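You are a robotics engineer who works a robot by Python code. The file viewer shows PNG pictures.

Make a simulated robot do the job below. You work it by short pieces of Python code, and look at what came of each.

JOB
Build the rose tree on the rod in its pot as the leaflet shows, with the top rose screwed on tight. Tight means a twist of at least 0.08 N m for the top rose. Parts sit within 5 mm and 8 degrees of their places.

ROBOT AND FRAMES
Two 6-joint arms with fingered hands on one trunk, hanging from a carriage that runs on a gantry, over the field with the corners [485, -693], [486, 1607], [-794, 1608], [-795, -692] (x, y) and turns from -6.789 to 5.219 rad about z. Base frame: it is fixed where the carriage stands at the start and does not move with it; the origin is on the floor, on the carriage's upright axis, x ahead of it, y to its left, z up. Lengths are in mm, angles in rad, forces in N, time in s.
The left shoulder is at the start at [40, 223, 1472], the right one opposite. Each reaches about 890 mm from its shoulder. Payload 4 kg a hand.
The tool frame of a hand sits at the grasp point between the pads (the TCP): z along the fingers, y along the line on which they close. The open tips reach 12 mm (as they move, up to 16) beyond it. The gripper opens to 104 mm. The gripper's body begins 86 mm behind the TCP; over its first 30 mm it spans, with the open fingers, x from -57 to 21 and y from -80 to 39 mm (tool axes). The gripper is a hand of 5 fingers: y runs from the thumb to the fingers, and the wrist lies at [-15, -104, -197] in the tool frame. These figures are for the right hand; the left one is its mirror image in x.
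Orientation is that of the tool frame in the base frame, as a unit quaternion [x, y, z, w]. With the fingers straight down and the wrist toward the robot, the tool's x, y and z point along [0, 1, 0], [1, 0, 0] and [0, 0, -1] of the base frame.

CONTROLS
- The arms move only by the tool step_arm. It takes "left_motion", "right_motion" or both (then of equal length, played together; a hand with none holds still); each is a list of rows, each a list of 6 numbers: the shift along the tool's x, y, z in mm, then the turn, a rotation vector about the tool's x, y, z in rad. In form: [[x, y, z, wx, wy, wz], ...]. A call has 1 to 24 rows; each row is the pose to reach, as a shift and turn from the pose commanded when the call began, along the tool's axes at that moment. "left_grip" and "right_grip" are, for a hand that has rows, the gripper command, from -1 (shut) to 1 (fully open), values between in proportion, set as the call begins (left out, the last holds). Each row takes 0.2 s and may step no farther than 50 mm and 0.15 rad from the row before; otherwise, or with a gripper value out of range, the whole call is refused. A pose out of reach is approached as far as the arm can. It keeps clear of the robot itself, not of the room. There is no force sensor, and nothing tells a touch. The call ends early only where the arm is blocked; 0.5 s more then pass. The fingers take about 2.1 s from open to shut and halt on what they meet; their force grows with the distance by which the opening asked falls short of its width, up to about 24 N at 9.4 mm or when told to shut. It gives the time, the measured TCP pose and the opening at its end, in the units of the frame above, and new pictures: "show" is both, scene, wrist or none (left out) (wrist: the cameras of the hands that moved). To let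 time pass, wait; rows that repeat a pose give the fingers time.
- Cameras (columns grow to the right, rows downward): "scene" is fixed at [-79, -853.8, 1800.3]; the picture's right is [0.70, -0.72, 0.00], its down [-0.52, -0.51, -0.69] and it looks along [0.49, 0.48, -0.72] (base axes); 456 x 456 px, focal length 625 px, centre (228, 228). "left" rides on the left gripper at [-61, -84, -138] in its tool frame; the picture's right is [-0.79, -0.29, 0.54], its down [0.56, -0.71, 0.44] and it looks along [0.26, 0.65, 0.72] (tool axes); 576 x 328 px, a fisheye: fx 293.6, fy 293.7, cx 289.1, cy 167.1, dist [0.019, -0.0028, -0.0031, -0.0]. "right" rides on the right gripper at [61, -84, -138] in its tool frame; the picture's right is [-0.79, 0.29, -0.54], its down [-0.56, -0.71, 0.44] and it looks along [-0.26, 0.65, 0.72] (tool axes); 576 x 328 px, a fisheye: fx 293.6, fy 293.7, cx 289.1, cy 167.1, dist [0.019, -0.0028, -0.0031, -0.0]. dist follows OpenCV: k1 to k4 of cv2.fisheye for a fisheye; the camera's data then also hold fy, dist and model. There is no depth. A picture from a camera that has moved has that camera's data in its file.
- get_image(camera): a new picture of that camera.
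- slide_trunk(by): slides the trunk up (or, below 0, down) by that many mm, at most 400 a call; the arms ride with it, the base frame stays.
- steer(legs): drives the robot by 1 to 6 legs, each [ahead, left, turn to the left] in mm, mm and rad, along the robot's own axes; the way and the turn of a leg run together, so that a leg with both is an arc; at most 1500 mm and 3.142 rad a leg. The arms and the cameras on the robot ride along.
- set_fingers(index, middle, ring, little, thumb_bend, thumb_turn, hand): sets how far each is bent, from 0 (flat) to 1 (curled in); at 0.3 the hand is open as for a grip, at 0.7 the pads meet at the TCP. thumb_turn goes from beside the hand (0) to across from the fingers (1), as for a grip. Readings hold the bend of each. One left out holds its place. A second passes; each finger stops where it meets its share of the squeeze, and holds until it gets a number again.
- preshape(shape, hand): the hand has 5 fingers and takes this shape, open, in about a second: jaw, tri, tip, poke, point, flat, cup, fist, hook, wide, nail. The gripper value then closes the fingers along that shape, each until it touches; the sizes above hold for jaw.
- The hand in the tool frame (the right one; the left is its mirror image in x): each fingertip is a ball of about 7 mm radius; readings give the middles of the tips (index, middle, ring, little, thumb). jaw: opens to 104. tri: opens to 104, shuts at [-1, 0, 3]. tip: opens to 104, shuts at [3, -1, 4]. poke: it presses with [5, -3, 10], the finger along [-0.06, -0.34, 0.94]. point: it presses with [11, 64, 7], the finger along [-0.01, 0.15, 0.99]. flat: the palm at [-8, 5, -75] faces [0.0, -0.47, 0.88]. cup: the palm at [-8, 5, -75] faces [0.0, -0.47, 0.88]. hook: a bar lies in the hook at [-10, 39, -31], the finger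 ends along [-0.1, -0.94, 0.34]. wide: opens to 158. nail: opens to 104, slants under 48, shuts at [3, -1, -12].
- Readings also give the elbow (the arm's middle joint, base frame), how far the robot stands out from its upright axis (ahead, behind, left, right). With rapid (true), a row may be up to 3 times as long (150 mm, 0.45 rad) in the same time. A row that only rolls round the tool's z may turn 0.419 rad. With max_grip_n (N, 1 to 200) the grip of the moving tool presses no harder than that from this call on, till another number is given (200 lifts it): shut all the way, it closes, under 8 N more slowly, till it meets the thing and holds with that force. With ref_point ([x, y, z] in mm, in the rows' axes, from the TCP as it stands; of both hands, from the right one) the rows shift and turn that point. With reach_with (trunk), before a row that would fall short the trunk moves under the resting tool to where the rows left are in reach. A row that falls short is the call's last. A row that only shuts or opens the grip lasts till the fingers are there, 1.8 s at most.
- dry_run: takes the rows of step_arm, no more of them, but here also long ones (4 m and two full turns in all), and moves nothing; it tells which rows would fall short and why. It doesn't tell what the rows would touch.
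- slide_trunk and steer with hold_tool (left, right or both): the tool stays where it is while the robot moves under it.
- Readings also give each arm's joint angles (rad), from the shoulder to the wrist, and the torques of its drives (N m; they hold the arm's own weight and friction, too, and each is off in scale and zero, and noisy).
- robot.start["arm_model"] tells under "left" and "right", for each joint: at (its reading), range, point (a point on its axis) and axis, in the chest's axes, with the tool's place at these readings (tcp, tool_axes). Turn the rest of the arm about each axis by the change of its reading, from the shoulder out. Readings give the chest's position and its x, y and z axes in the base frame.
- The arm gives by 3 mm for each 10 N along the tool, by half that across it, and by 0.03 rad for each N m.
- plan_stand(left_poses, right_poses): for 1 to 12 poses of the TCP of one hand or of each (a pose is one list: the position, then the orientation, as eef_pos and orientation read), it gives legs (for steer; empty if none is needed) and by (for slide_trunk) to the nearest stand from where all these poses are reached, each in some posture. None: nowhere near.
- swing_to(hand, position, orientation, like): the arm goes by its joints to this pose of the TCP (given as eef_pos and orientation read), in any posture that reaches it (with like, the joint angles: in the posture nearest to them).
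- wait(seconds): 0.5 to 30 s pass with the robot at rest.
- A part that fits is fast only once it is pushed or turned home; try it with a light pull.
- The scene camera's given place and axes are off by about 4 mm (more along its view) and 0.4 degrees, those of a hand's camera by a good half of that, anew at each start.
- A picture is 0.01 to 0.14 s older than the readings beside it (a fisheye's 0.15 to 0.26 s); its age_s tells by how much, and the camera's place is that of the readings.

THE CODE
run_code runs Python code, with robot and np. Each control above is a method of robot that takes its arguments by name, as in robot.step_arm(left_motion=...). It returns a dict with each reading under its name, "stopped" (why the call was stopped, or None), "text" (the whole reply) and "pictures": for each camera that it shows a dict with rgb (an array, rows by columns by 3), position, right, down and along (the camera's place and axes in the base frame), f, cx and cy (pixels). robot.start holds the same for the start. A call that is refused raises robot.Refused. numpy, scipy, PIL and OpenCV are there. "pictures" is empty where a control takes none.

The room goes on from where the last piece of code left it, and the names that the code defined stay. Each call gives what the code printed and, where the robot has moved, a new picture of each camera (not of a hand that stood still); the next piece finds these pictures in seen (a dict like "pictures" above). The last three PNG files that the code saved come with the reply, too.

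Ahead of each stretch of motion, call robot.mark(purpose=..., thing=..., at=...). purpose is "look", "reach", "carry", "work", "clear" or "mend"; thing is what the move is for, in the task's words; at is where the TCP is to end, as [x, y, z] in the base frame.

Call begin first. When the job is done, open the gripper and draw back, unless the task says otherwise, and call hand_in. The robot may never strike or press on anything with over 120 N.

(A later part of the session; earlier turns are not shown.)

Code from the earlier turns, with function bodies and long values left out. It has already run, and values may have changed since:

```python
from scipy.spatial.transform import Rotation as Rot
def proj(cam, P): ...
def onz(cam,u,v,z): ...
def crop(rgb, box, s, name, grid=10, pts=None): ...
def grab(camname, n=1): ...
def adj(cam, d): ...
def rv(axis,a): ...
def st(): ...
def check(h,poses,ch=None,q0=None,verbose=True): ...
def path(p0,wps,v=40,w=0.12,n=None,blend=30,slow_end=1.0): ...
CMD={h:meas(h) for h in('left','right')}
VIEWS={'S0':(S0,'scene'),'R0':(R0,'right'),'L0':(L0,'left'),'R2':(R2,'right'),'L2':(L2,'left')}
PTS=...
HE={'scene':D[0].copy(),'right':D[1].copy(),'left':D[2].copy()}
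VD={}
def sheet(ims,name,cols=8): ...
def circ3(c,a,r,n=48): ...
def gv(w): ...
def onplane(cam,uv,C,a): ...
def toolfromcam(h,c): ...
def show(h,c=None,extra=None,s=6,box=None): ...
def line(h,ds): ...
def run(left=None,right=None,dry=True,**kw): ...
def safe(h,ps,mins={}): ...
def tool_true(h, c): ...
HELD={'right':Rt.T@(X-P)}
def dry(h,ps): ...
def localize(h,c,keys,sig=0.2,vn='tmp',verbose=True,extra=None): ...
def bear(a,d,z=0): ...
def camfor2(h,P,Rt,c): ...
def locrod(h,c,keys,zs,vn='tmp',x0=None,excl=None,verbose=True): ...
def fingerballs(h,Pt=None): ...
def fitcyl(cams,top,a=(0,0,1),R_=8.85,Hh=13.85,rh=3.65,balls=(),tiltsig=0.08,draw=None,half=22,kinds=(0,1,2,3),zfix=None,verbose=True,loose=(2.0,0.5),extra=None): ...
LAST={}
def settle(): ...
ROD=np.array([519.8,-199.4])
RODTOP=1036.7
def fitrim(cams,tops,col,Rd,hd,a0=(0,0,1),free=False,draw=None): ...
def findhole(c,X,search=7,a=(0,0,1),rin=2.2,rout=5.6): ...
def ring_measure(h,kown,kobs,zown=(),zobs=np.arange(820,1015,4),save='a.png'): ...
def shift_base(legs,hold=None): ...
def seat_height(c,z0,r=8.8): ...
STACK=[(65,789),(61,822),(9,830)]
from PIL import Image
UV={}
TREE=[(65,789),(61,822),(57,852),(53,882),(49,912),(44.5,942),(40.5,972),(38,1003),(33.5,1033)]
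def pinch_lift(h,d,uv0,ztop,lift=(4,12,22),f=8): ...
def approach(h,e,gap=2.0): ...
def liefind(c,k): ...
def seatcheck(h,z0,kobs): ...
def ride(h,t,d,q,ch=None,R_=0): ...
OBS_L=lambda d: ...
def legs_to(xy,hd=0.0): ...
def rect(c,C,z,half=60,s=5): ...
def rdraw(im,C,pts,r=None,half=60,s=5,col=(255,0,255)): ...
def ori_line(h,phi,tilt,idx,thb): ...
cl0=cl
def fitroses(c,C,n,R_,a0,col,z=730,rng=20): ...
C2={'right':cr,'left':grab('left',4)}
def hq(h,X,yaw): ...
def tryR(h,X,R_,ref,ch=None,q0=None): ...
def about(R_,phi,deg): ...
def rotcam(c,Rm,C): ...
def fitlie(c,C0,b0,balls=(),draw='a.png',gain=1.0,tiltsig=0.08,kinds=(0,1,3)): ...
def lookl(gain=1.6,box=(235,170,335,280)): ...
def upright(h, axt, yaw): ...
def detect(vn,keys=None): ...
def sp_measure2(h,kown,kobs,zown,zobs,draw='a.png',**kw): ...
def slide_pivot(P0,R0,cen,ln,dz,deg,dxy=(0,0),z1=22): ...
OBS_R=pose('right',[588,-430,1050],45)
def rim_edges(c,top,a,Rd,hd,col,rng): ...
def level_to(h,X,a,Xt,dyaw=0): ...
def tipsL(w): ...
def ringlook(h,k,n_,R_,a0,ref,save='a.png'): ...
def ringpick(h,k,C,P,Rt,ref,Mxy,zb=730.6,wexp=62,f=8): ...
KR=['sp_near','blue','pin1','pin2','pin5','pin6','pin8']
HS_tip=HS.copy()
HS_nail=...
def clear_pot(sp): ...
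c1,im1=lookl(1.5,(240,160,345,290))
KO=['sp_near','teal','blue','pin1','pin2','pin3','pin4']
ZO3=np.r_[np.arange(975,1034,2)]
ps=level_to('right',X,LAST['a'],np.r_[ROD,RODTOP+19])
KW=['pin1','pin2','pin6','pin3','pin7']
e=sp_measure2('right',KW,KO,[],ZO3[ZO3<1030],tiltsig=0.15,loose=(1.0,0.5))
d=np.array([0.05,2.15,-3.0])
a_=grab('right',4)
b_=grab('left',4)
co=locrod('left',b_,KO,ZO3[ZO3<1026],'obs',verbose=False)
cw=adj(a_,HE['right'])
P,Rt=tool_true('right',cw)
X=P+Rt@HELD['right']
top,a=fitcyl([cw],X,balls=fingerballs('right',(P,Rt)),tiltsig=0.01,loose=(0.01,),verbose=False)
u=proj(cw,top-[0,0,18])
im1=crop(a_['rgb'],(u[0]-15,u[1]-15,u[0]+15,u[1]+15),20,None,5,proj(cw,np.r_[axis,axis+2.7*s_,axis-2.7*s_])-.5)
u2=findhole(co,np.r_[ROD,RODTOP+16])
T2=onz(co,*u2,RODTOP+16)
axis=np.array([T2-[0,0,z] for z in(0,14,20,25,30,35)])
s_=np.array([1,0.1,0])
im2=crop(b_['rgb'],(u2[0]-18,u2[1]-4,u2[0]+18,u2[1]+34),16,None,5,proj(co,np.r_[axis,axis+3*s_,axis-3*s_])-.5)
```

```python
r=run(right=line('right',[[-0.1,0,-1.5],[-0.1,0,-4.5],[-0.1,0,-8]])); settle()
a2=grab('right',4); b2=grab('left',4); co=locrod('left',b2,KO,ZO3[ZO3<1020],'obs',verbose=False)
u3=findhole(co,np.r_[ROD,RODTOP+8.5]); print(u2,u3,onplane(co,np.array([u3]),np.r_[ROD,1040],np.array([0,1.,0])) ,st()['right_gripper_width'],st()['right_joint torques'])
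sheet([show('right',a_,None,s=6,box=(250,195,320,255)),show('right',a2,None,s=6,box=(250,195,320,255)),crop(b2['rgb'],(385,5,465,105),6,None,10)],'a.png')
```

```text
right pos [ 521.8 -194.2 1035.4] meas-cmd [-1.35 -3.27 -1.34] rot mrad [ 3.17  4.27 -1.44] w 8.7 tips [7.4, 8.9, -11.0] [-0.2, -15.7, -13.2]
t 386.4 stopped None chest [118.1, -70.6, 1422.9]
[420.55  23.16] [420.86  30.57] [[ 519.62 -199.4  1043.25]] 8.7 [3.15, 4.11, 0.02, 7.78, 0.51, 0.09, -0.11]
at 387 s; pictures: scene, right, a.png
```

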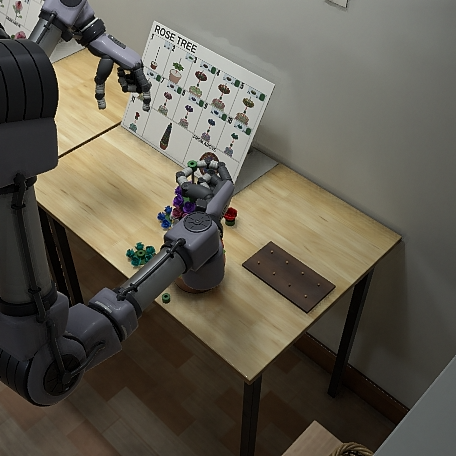

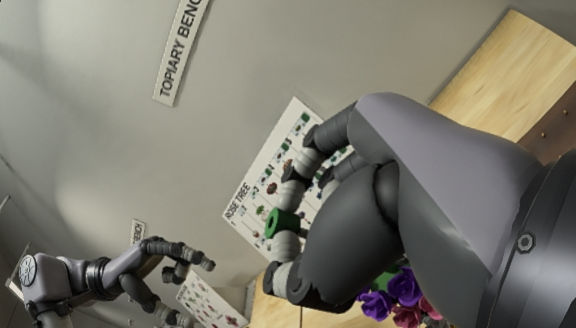

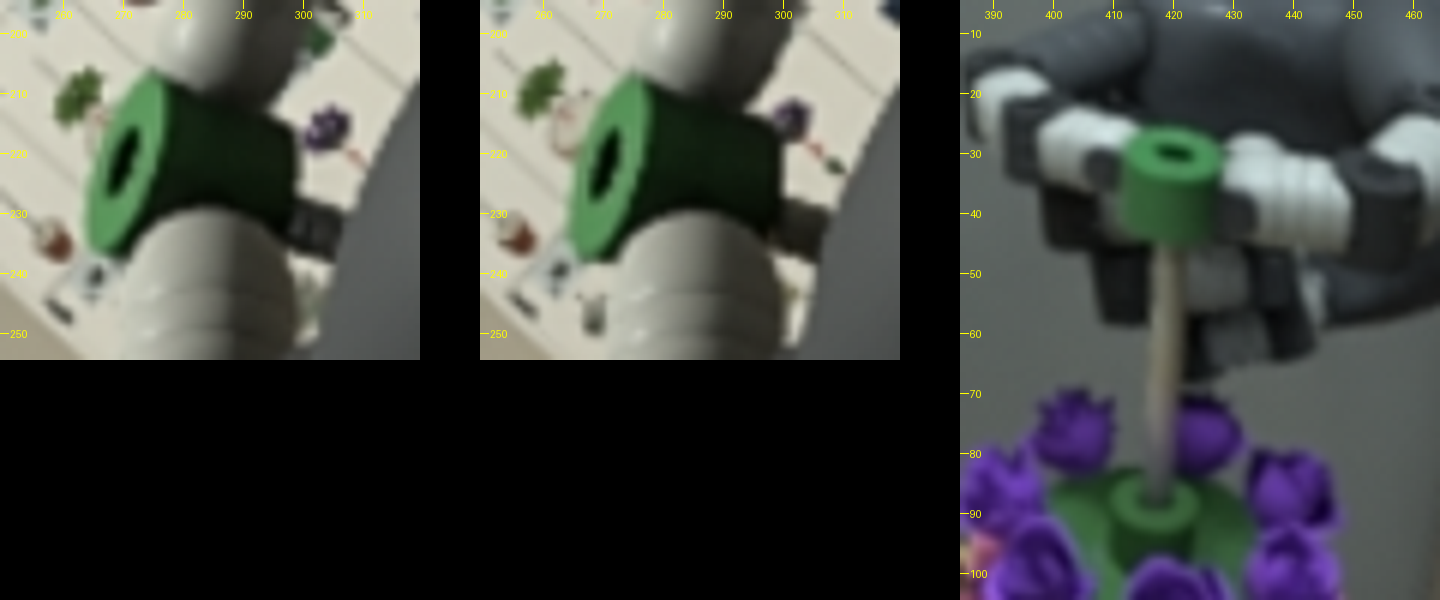

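```python
P0,R0=CMD['right']; axw=R0.T@np.array([0,0,1.]); cen=HELD['right']-6.9*axw; ln=R0@np.array([6.7,25.3,1.0]); ln[2]=0; ln/=np.linalg.norm(ln); Xc=P0+R0@cen
def mk(sched): 
    return [(Xc+[0,0,z]-R_@cen,R_) for z,dg in sched for R_ in[Rot.from_rotvec(-ln*np.radians(dg)).as_matrix()@R0]]
sched=[(-4,1),(-9,8),(-14,16),(-20,24),(-26,32),(-32,40),(-38,48),(-44,55),(-47,57)]
ps=mk(sched); print(ps[-1][1][2],Xc)
for p in ps: print({k:round(v) for k,v in check('right',[p],verbose=False)[2].items() if k in('rod','stack')},end=' ')
print(dry('right',ps),check('right',ps,verbose=False)[3])
```

```text
[ 0.63 -0.08 -0.77] [ 519.55 -195.51 1039.17]
{'rod': 9, 'stack': 5} {'rod': 9, 'stack': 4} {'rod': 9, 'stack': 5} {'rod': 9, 'stack': 7} {'rod': 9, 'stack': 10} {'rod': 9, 'stack': 13} {'rod': 9, 'stack': 16} {'rod': 9, 'stack': 18} {'rod': 9, 'stack': 17} right hand would fall short: row 8, 9 (row 8: the arm would meet the robot's body; short by 4.0 mm and 0.07 rad; another posture of the arm reaches the last pose; with reach_with the robot looks for a place from which the rows are [-0.29 -0.29  2.2   0.18 -1.18  0.39]
at 387 s; pictures: scene
```

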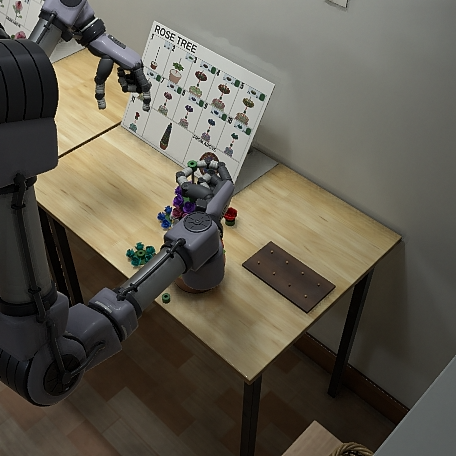

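```python
def mk(sched): 
    return [(Xc+[0,0,z]-R_@cen,R_) for z,dg,yw in sched for R_ in[rv([0,0,1],np.radians(yw))@Rot.from_rotvec(-ln*np.radians(dg)).as_matrix()@R0]]
sched=[(-4,1,0),(-9,8,1),(-14,16,3),(-20,23,6),(-27,30,10),(-34,37,14),(-41,44,18),(-48,51,22),(-53,55,25)]
ps=mk(sched); safe('right',ps,dict(rod=8)); r=run(right=ps); settle()
c1=grab('right',3); im1=show('right',c1,None,s=4); print(st()['right_gripper_width'])
robot.mark(purpose='clear',thing='spacer 7',at=[545,-280,1005])
r=run(right=line('right',[[0,0,0]]),right_grip=gv(30)); settle()
b_=grab('left',4); co=locrod('left',b_,KO,np.arange(1000,1030,3),'obs',verbose=False); print('obs',seat_height(co,977.3),st()['right_gripper_width'])
u=proj(co,np.r_[ROD,977.3]); sheet([im1,show('right',None,None,s=4),crop(b_['rgb'],(u[0]-45,u[1]-45,u[0]+45,u[1]+45),6,None,10,proj(co,circ3(np.r_[ROD,977.3],[0,0,1],9,24))-.5)],'a.png')
```

```text
right n 9 ikerr 0.0 margin 0.40 dq 0.25 {'rod': 7, 'stack': 4, 'table': 243, 'leaflet': 306, 'wall': 353} q [-0.15  0.01  2.1   0.65 -1.36  0.22]
Traceback (most recent call last):
  File "code210", line 4, in <module>
    ps=mk(sched); safe('right',ps,dict(rod=8)); r=run(right=ps); settle()
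                  ~~~~^^^^^^^^^^^^^^^^^^^^^^^^
  File "code31", line 13, in safe
    assert e<1 and all(w[k]>=lim[k] for k in lim),w
           ^^^^^^^^^^^^^^^^^^^^^^^^^^^^^^^^^^^^^^
AssertionError: {'rod': np.float64(7.46940468667302), 'stack': np.float64(4.023143936974407), 'table': np.float64(243.30497266403302), 'leaflet': np.float64(306.41083706131496), 'wall': np.float64(352.8084686903734)}
at 387 s; pictures: none, as the robot has not moved
```

```python
r=run(right=ps); settle()
c1=grab('right',3); im1=show('right',c1,None,s=4); print(st()['right_gripper_width'])
robot.mark(purpose='clear',thing='spacer 7',at=[545,-280,1005])
r=run(right=line('right',[[0,0,0]]),right_grip=gv(30)); settle()
b_=grab('left',4); co=locrod('left',b_,KO,np.arange(1000,1030,3),'obs',verbose=False); print('obs',seat_height(co,977.3),st()['right_gripper_width'])
u=proj(co,np.r_[ROD,977.3]); sheet([im1,show('right',None,None,s=4),crop(b_['rgb'],(u[0]-45,u[1]-45,u[0]+45,u[1]+45),6,None,10,proj(co,circ3(np.r_[ROD,977.3],[0,0,1],9,24))-.5)],'a.png')
```

```text
right pos [ 520.6 -196.3  980.4] meas-cmd [-1.38 -2.44 -0.19] rot mrad [-0.98 -0.44  0.66] w 9.3 tips [7.8, 8.8, -12.0] [-0.2, -17.0, -12.9]
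t 389.3 stopped None chest [118.0, -70.6, 1423.0]
9.3
right pos [ 520.2 -195.7  980.9] meas-cmd [-1.78 -1.84  0.31] rot mrad [ 2.07  0.26 -0.78] w 31.3 tips [7.4, 20.9, -11.7] [0.4, -23.2, -12.8]
t 391.3 stopped None chest [118.1, -70.6, 1422.9]
obs (np.float32(42.776527), np.float64(977.55)) 30.9
at 392 s; pictures: scene, right, a.png
```

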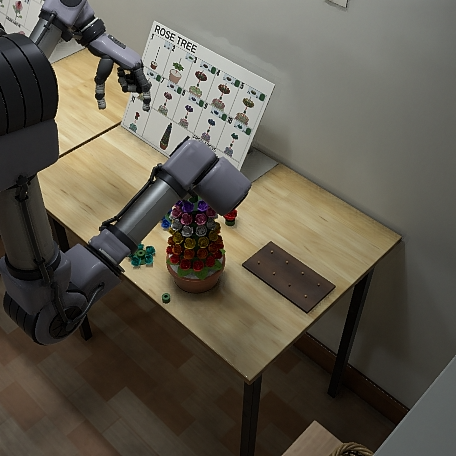

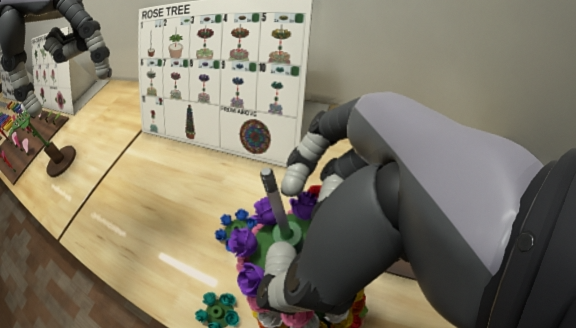

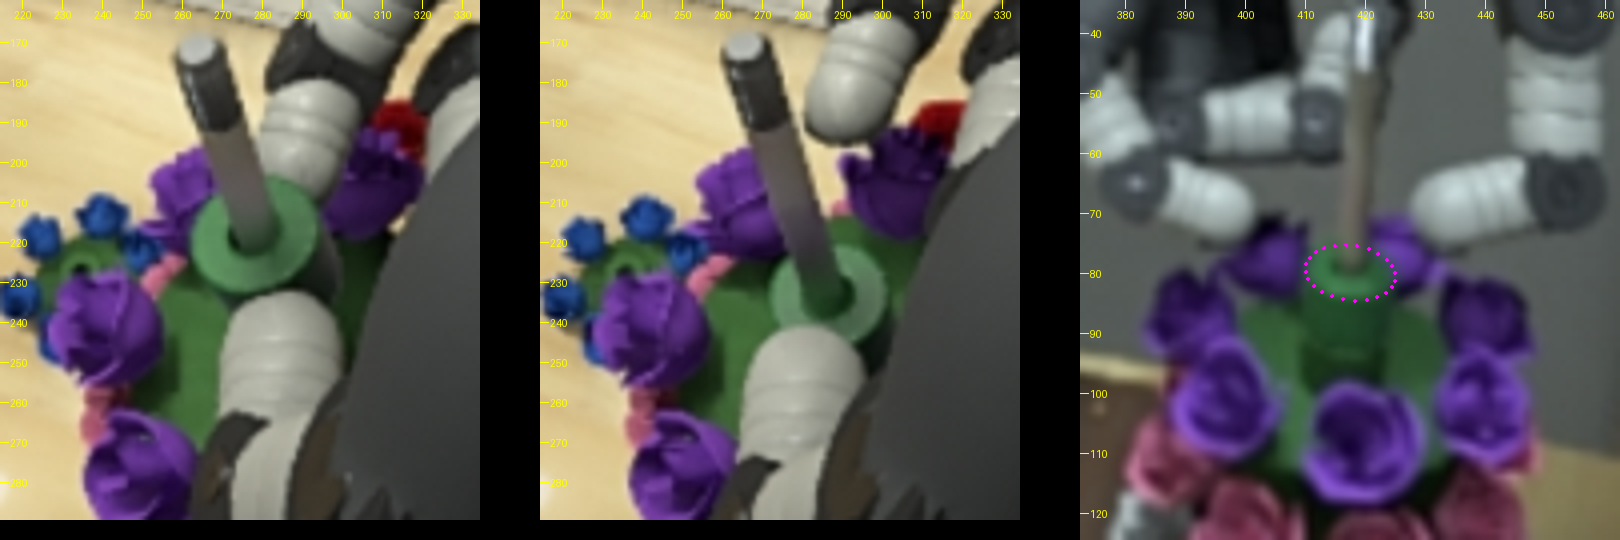

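```python
STACK[:]=TREE[:7]+[(9,978)]; HS=HS_tip
IDX,THB=tipsL(54); MID=(IDX+THB)/2; phi=-18.5
RP=ori_line('left',phi,25,IDX,THB); Xp=PTS['blue']; Mp=Xp[:2]
pL=path(CMD['left'],[(np.r_[Mp,830]-RP@MID,RP),(np.r_[Mp,756]-RP@MID,RP)],n=11); check('left',pL); print(dry('left',pL+[(np.r_[Mp,730]-RP@MID,RP)]))
c=grab('right',6); crop(c['rgb'],(132,88,312,172),8,None,20).save('a.png')
for vn in('L5','L3'):
    pass
Image.fromarray(cl0['rgb'][60:140,70:180]).resize((990,720),Image.LANCZOS).save('b.png')
m=robot.start['arm_model']['right']; print(m)
```

```text
left n 11 ikerr 0.0 margin 0.11 dq 0.14 {'rod': 158, 'stack': 111, 'table': 50, 'leaflet': 122, 'wall': 291} q [ 0.19 -0.23  1.02  0.39 -0.69 -0.31]
left hand would fall short: row 2, 3, 4, 5, 6, 7, 8, 9, 10, 11, 12 (row 2: the arm would meet the robot's body; short by 7.0 mm and 0.017 rad; another posture of the arm reaches the last pose; with reach_with the robot looks for a
{'at': [-0.72204, 1.06099, 0.0, 2.08916, 0.2995, -0.63984, 0.80896], 'range': [[-1.15192, 2.96706], [-0.40143, 2.56563], [0.0, 0.0], [0.03491, 2.51327], [-2.86234, 2.86234], [-2.00713, 2.00713], [-3.00197, 3.00197]], 'point': [[40.0, -152.3, 0.0], [40.0, -223.0, 0.0], [6.7, -313.1, -37.8], [-48.3, -523.3, -146.0], [34.7, -503.5, -204.4], [241.4, -455.9, -259.6], [274.5, -455.9, -303.5]], 'axis': [[0.0, -1.0, 0.0], [-0.7504, 0.0, 0.6609], [0.0, 0.0, 0.0], [0.5769, -0.4881, 0.655], [0.8117, 0.4325, -0.3926], [0.5782, -0.69, 0.4353], [0.6018, 0.0005, -0.7986]], 'slides': [False, False, False, False, False, False, False], 'tcp': [345.8, -440.8, -456.8], 'tool_axes': [[-0.0005, 1.0, 0.0003], [1.0, 0.0005, 0.0], [0.0, 0.0003, -1.0]]}
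at 392 s; pictures: scene, a.png, b.png
```

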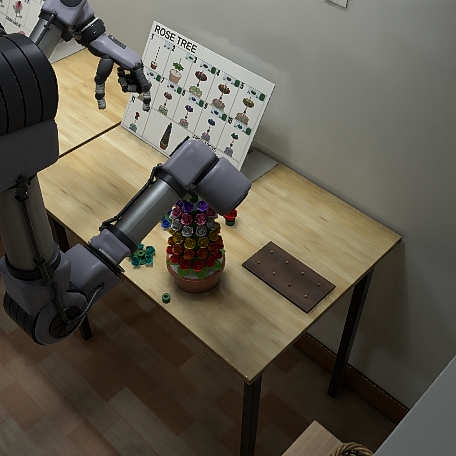

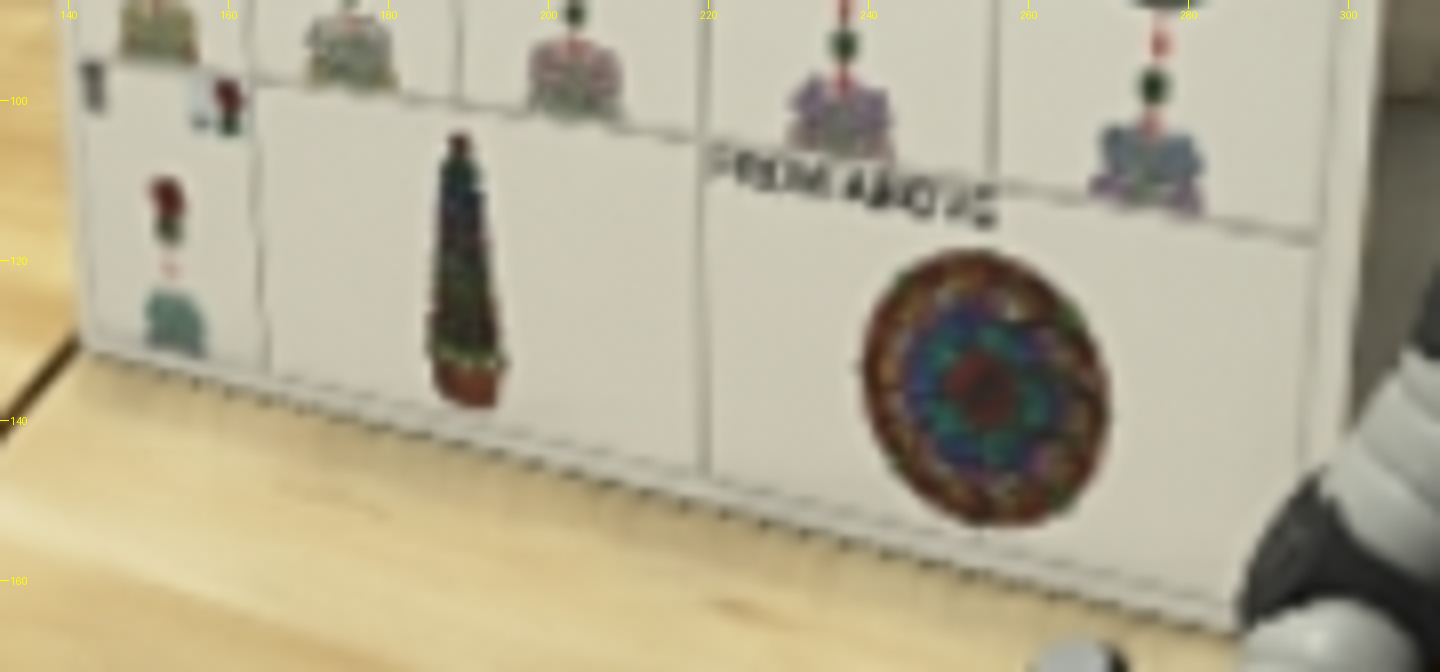

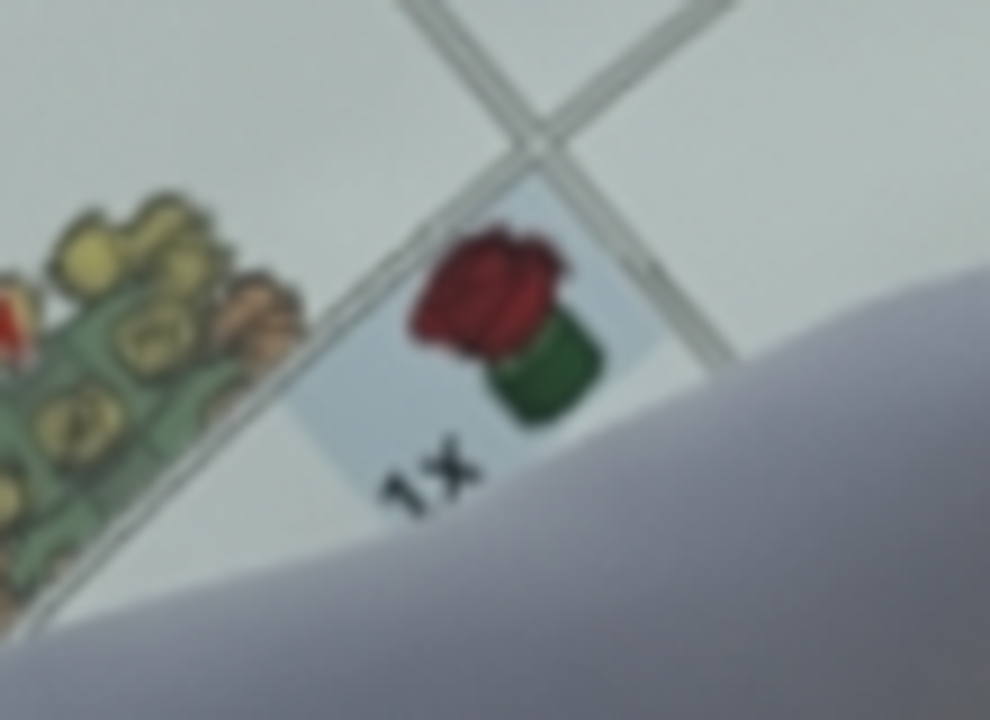

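```python
d,lg=legs_to([119,-331]); P,Rt=CMD['right']
pR=path(CMD['right'],[(P+bear(-72,8,8),Rt),(P+bear(-72,40,20),Rt),(P+bear(-72,85,32),Rt),OBS_R],v=36,blend=10); n=max(len(pR),10)
pR=path(CMD['right'],[(P+bear(-72,8,8),Rt),(P+bear(-72,40,20),Rt),(P+bear(-72,85,32),Rt),OBS_R],n=n,blend=10)
tL=(np.r_[Mp-d,790]-RP@MID,RP); pL=path(CMD['left'],[tL],n=n)
HS=HS_nail; safe('right',pR,dict(rod=6)); HS=HS_tip; safe('left',pL); print(ride('left',tL,d,check('left',pL,verbose=False)[3]))
r=run(left=pL,right=pR,left_grip=gv(70))
robot.mark(purpose='reach',thing='blue rose ring',at=[*Mp,730])
shift_base(lg,hold='right')
c,C,P,Rt=ringlook('left','blue',6,28,11.5,MID)
```

```text
right n 11 ikerr 0.0 margin 0.40 dq 0.16 {'rod': 12, 'stack': 20, 'table': 266, 'leaflet': 313, 'wall': 276} q [ 0.28  0.71  1.68  1.38 -1.57 -0.47]
left n 11 ikerr 0.0 margin 0.18 dq 0.13 {'rod': 217, 'stack': 196, 'table': 84, 'leaflet': 140, 'wall': 292} q [ 0.18  0.29  1.15  0.97 -0.93 -0.47]
{'rod': 158, 'stack': 115, 'table': 84, 'leaflet': 140, 'wall': 291}
left pos [596.9 230.4 792.9] meas-cmd [-2.58  2.04  1.37] rot mrad [ 0.55 10.29 -4.78] w 71.2 tips [-9.2, 41.5, 3.9] [-0.2, -41.3, 3.2]
right pos [ 589.7 -434.5 1050.3] meas-cmd [-1.53 -2.39 -1.89] rot mrad [ 3.06 -6.51  0.56] w 30.9 tips [8.1, 22.1, -11.9] [0.4, -23.2, -12.8]
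t 394.4 stopped None chest [118.0, -70.5, 1422.9]
steer None [119.9, -334.5, 1420.6] 0.0031 []
left pos [598.  -34.7 792.2] meas-cmd [-0.34  0.3   0.54] rot mrad [ 2.06 11.53 -5.13] w 71.2 tips [-9.2, 41.5, 3.9] [-0.2, -41.3, 3.2]
right pos [ 590.8 -439.7 1051.7] meas-cmd [-0.61 -1.42  0.21] rot mrad [ 4.25 -2.73 -0.99] w 30.9 tips [8.1, 22.1, -11.9] [0.4, -23.2, -12.8]
t 400.6 stopped None chest [119.9, -334.2, 1420.6]
blue [307.98 256.74] [597.96 -37.61 733.5 ] mid [596.06 -40.09 790.15] 71.2 [[-9.2, 41.5, 3.9], [-0.2, -41.3, 3.2]]
at 401 s; pictures: scene, right, left, a.png
```

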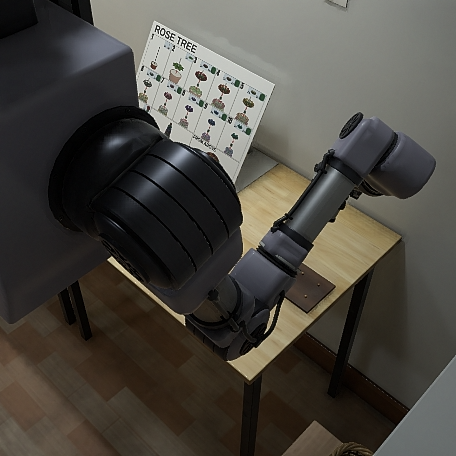

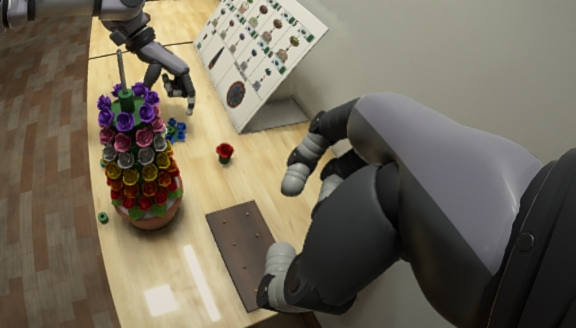

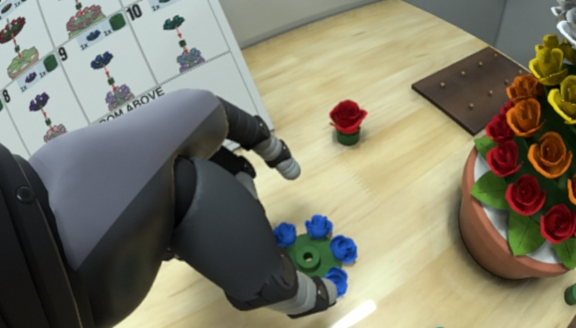

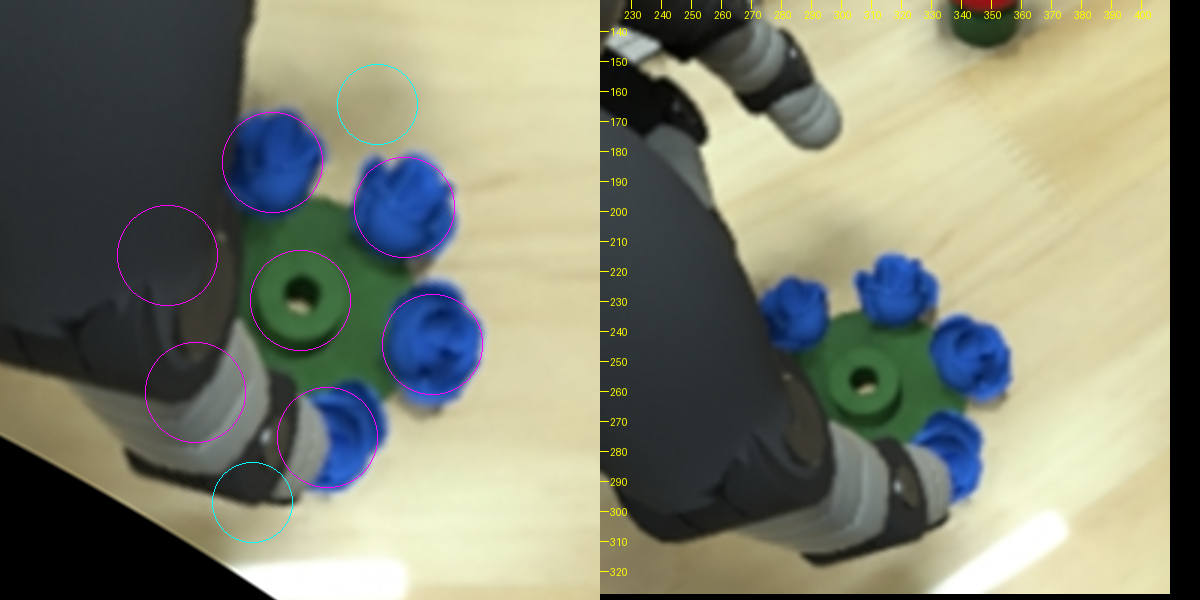

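```python
c,C,P,Rt=ringlook('left','blue',6,28,11.5,MID)
print(CMD['left'][0], P)
sc=grab('scene',2); Image.fromarray(sc['rgb']).resize((912,912),Image.BICUBIC).save('b.png')
```

```text
blue [308.   256.76] [597.94 -37.62 733.5 ] mid [596.06 -40.09 790.15] 71.2 [[-9.2, 41.5, 3.9], [-0.2, -41.3, 3.2]]
[598.34 -35.   791.66] [598.34 -35.   791.66]
at 401 s; pictures: a.png, b.png
```

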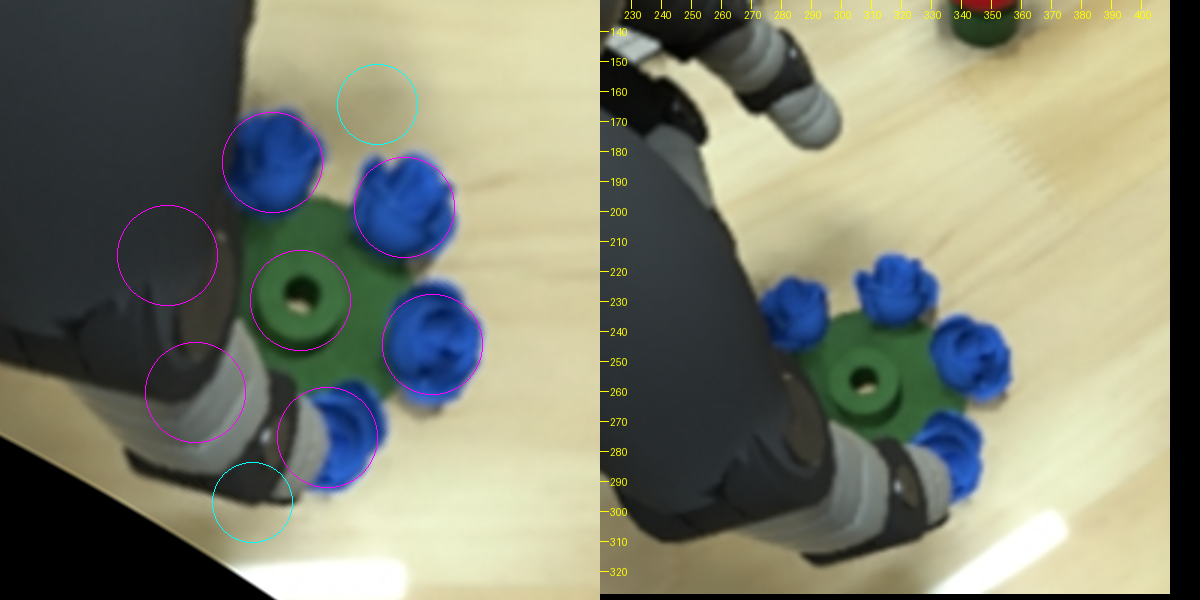

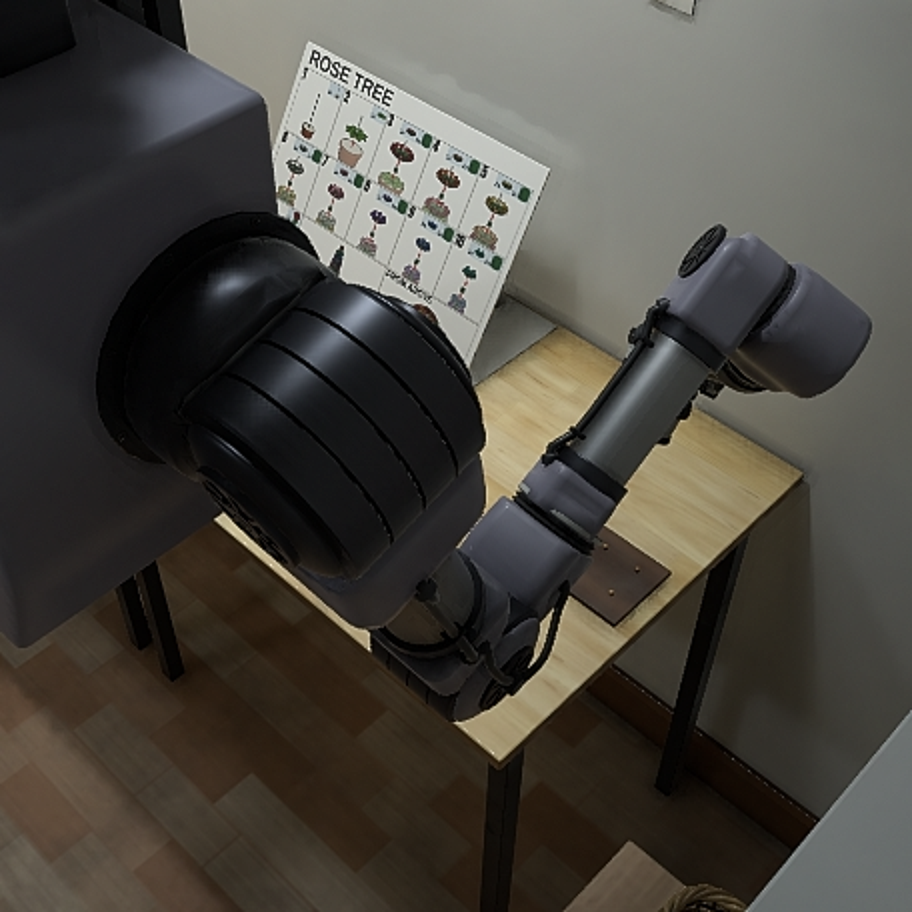

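```python
d=np.r_[C[:2],730.6]-(P+Rt@MID)
safe('left',line('left',[d*.3,d*.6,d]),dict(table=-50))
robot.mark(purpose='reach',thing='blue rose ring',at=(CMD['left'][0]+d).round(1).tolist())
ringpick('left','blue',C,P,Rt,MID,C[:2],wexp=54)
```

```text
left n 3 ikerr 0.0 margin 0.67 dq 0.23 {'rod': 155, 'stack': 107, 'table': 25, 'leaflet': 111, 'wall': 291} q [ 0.35  0.26  0.71  1.13 -0.81 -0.8 ]
d [  1.88   2.46 -59.55]
left pos [599.6 -31.5 732.5] meas-cmd [-0.62  1.03  0.39] rot mrad [ 1.81 11.89 -3.89] w 71.2 tips [-9.2, 41.5, 3.9] [-0.2, -41.3, 3.2]
t 401.9 stopped None chest [119.8, -334.3, 1420.6]
left pos [600.  -31.4 732.7] meas-cmd [-0.22  1.13  0.59] rot mrad [ 2.06 11.53 -5.13] w 57.0 tips [-8.2, 33.5, 4.3] [0.1, -37.7, 3.1]
t 403.0 stopped None chest [119.9, -334.2, 1420.6]
closed 53.3 [302.02 220.81] [-4.86  0.42  1.35] mid [597.05 -36.7  731.2 ]
left pos [599.1 -33.5 766.6] meas-cmd [-1.12 -0.97  0.49] rot mrad [ 2.06 11.53 -5.13] w 52.2 tips [-7.5, 31.4, 3.8] [1.1, -35.3, 3.3]
t 405.3 stopped None chest [119.9, -334.3, 1420.6]
lifted 52.2 (array([301.22, 220.6 ]), np.float64(3.4885273309161766))
at 406 s; pictures: scene, left, a.png
```

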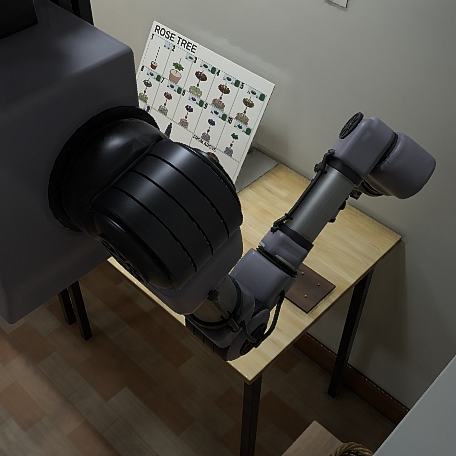

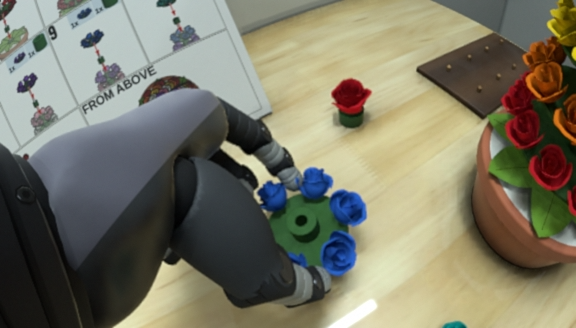

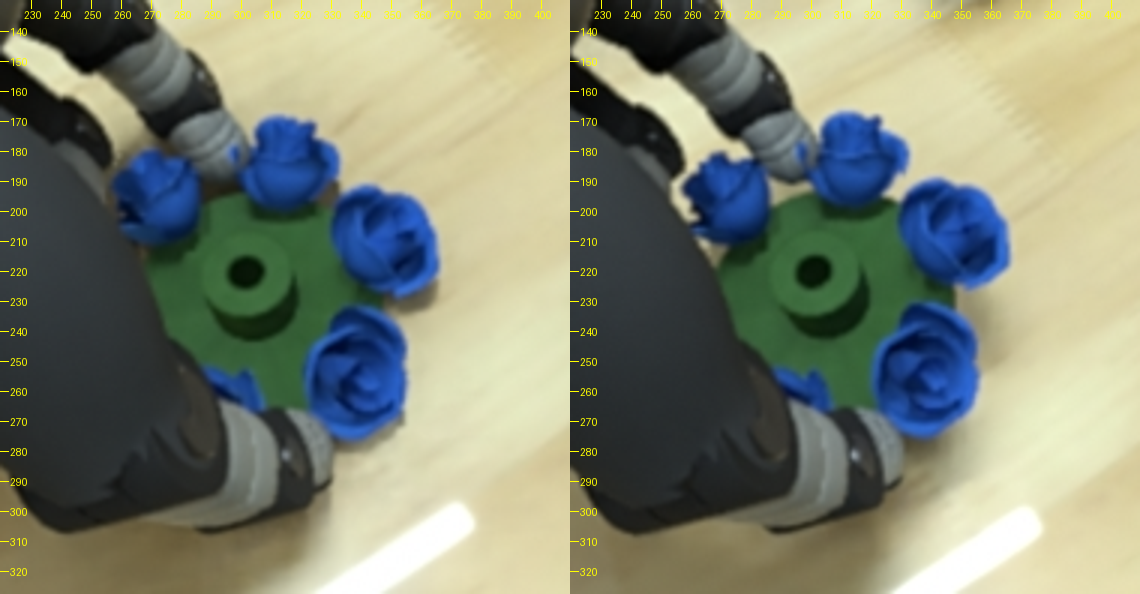

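```python
h='left'
VIEWS['L33']=(grab('left',4),'left'); VD['L33']=np.zeros(6)
P,Rt=CMD[h]; X=P+Rt@HELD[h]; u=(X[:2]-ROD)/np.linalg.norm(X[:2]-ROD)
ps=path(CMD[h],[(P+[0,0,40],Rt),hq(h,np.r_[ROD+u*125,1040],-27),hq(h,np.r_[ROD+u*60,1078],-30),hq(h,np.r_[ROD,1076],-30),hq(h,np.r_[ROD,1070],-30)],v=36,blend=16)
safe(h,ps); print(len(ps),[ (round(np.linalg.norm((p+R_@HELD[h])[:2]-ROD)),round((p+R_@HELD[h])[2])) for p,R_ in ps])
robot.mark(purpose='carry',thing='blue rose ring',at=ps[-1][0].round(1).tolist())
r=run(left=ps); settle()
KR=[k for k in KR if k!='blue']; KO=[k for k in KO if k!='blue']
e=ring_measure('left',['sp_near'],KR); print(e)
a,Rd,hd=fitrim([LAST['cw'],LAST['co']],[LAST['X']]*2,'blue',26.3,14.8,draw='b.png')
```

```text
left n 14 ikerr 0.0 margin 0.15 dq 0.17 {'rod': 53, 'stack': 104, 'table': 76, 'leaflet': 135, 'wall': 291} q [ 0.08 -0.01  2.26  0.64 -1.86 -0.04]
14 [(181, 784), (178, 817), (170, 850), (163, 882), (155, 915), (147, 947), (139, 980), (131, 1013), (120, 1043), (91, 1060), (62, 1076), (29, 1077), (6, 1076), (0, 1070)]
left pos [ 524.6 -197.  1070.3] meas-cmd [ 2.7  -2.13  1.1 ] rot mrad [ 1.65 15.63 -3.45] w 51.6 tips [-7.7, 30.9, 3.8] [1.1, -35.3, 3.3]
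t 409.0 stopped None chest [120.0, -334.2, 1420.7]
VD [0. 0. 0. 0. 0. 0.] [ 0.34  0.3  -0.06 -2.97 -0.54  0.55] u [300.64 220.04] [119.95  19.3 ]
tri [ 3.82  0.08 35.33] [array([-1. , -0.7]), array([-0.6,  0.3])] lateral [ 4.46 -0.97]
[ 4.3  -0.71 35.33]
blue tilt deg [5.11 7.73] Rd 26.30 hd 15.14 n [19, 15] med 0.56
at 409 s; pictures: scene, left, a.png, b.png
```

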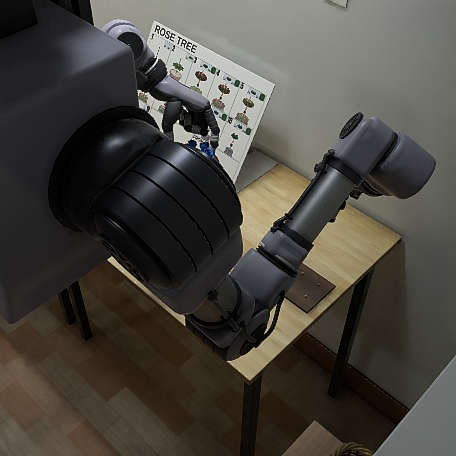

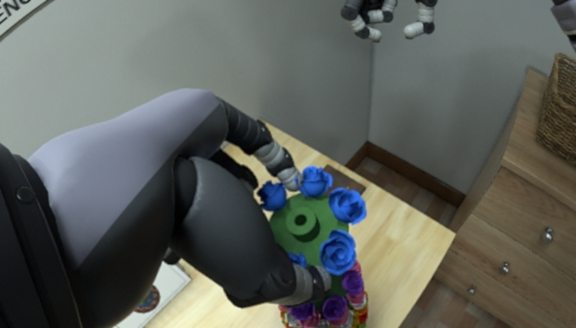

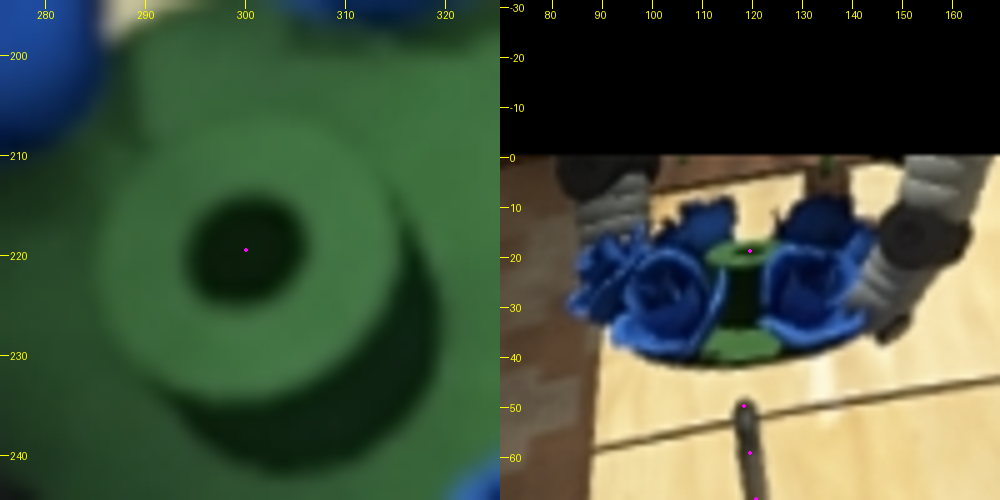

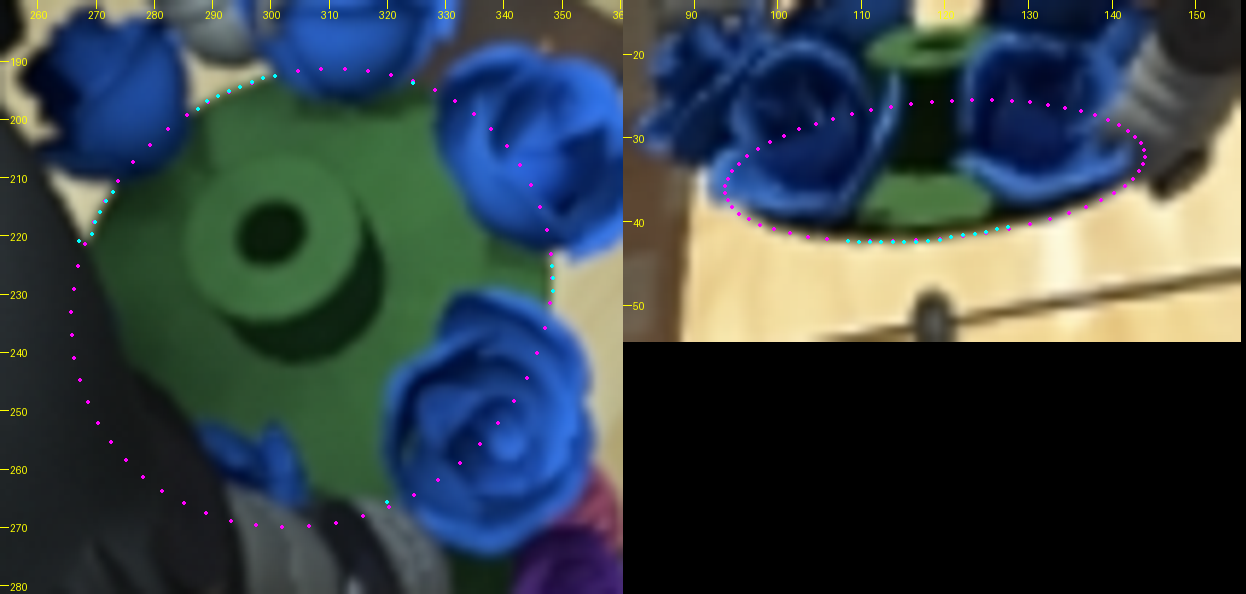

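```python
import cv2
c1=C2['left']; P1,R1=toolfromcam('left',c1); cc1=camfor2('left',P1,R1,c1)
X1=onz(cc1,*UV['left'],733.5)
print(fitrim([cc1],[X1],'blue',26.3,14.8,free=True))
print(fitrim([cc1],[X1],'blue',26.3,14.8))
cw=LAST['cw']; Pt,Rt=tool_true('left',cw); Xw=Pt+Rt@HELD['left']; Xw=onz(cw,*LAST['u1'],Xw[2]); print(Xw-np.r_[ROD,RODTOP], LAST['X']-np.r_[ROD,RODTOP])
print(fitrim([cw],[Xw],'blue',26.3,14.8))
print('rigid axis', Rt@R1.T@[0,0,1])
# track roses
g1=cv2.cvtColor(cv2.resize(c1['rgb'],None,fx=3,fy=3,interpolation=cv2.INTER_CUBIC),cv2.COLOR_RGB2GRAY); g2=cv2.cvtColor(cv2.resize(cw['rgb'],None,fx=3,fy=3,interpolation=cv2.INTER_CUBIC),cv2.COLOR_RGB2GRAY)
def bm(c):
    f=cv2.resize(c['rgb'],None,fx=3,fy=3,interpolation=cv2.INTER_CUBIC).astype(float); return ((f[...,2]-f[...,0])/(f.sum(2)+30)>0.2)
from scipy import ndimage as ndi
for c_ in(c1,cw):
    m=bm(c_); m[:450]=0; L,n=ndi.label(m); print([(np.round(np.array(ndi.center_of_mass(L==i))[::-1]/3,2).tolist(),int((L==i).sum()/9)) for i in range(1,n+1) if (L==i).sum()>900])
sheet([show('left',c1,None,s=5,box=(250,155,375,290)),show('left',dict(cw),None,s=5,box=(250,155,375,290))],'a.png')
```

```text
blue tilt deg [0. 0.] Rd 25.03 hd 11.32 n [13] med 0.71
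(array([0., 0., 1.]), np.float64(25.034547904145956), np.float64(11.323966599296067))
blue tilt deg [-1.25  2.13] Rd 26.28 hd 14.77 n [11] med 0.20
(array([-0.02,  0.04,  1.  ]), np.float64(26.27863428660462), np.float64(14.771707743539684))
[ 3.65 -0.37 34.  ] [ 3.82  0.08 35.33]
blue tilt deg [3.8 8. ] Rd 26.25 hd 14.79 n [18] med 0.28
(array([0.07, 0.14, 0.99]), np.float64(26.253121797737613), np.float64(14.79032036271424))
rigid axis [0.   0.01 1.  ]
[([315.47, 185.35], 731), ([272.95, 195.97], 712), ([347.93, 210.46], 981), ([338.51, 254.22], 1180), ([298.7, 259.13], 180), ([476.37, 321.19], 381), ([522.58, 324.83], 128)]
[([315.35, 182.27], 774), ([273.59, 196.7], 603), ([347.08, 205.47], 1045), ([338.08, 253.53], 1319), ([297.9, 259.14], 188), ([353.5, 282.83], 152), ([333.6, 307.55], 231), ([303.98, 310.43], 159)]
at 409 s; pictures: a.png
```

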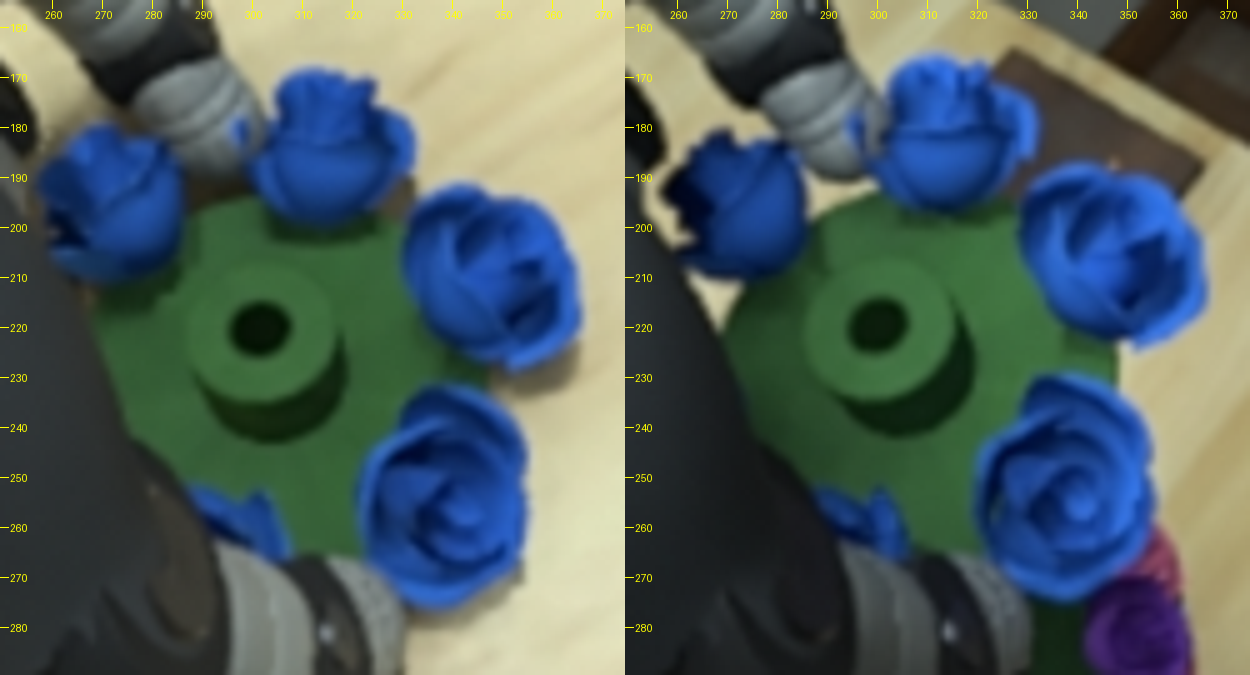

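```python
h='left'
a=np.array([np.tan(np.radians(5.0)),np.tan(np.radians(7.2)),1]); a/=np.linalg.norm(a)
X=np.r_[ROD,RODTOP]+np.array([3.9,-0.1,35.0])
ps=level_to(h,X,a,np.r_[ROD,RODTOP+19.5]); safe(h,ps,dict(rod=5))
# check the way down as well
Pq,Rq=ps[-1]; check(h,[(Pq+[0,0,-z],Rq) for z in(0,20,40,60)])
robot.mark(purpose='carry',thing='blue rose ring',at=ps[-1][0].round(1).tolist())
r=run(left=ps); settle()
e=ring_measure('left',['sp_near'],KR); print(e)
a,Rd,hd=fitrim([LAST['cw'],LAST['co']],[LAST['X']]*2,'blue',26.3,14.8,draw='b.png')
```

```text
left n 3 ikerr 0.0 margin 0.13 dq 0.20 {'rod': 39, 'stack': 94, 'table': 313, 'leaflet': 347, 'wall': 357} q [ 0.04 -0.18  2.28  0.36 -1.86 -0.27]
left n 4 ikerr 0.0 margin 0.15 dq 0.28 {'rod': 12, 'stack': 36, 'table': 290, 'leaflet': 317, 'wall': 360} q [-0.05 -0.15  2.16  0.38 -1.66 -0.34]
left pos [ 520.9 -195.2 1055.4] meas-cmd [ 2.77 -0.62  1.08] rot mrad [ 3.09 14.46 -0.84] w 51.7 tips [-7.7, 30.9, 3.8] [1.1, -35.3, 3.3]
t 410.3 stopped None chest [119.9, -334.2, 1420.6]
VD [0. 0. 0. 0. 0. 0.] [ 0.31  0.34 -0.06 -2.86 -0.45  0.44] u [300.28 220.05] [117.18  32.38]
tri [-0.34  0.72 20.67] [array([-1.2, -0.6]), array([-0.6,  0.5])] lateral [0.37 0.04]
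[ 0.2   0.21 20.67]
blue tilt deg [0.85 0.95] Rd 26.52 hd 15.45 n [20, 12] med 0.88
at 411 s; pictures: scene, left, a.png, b.png
```

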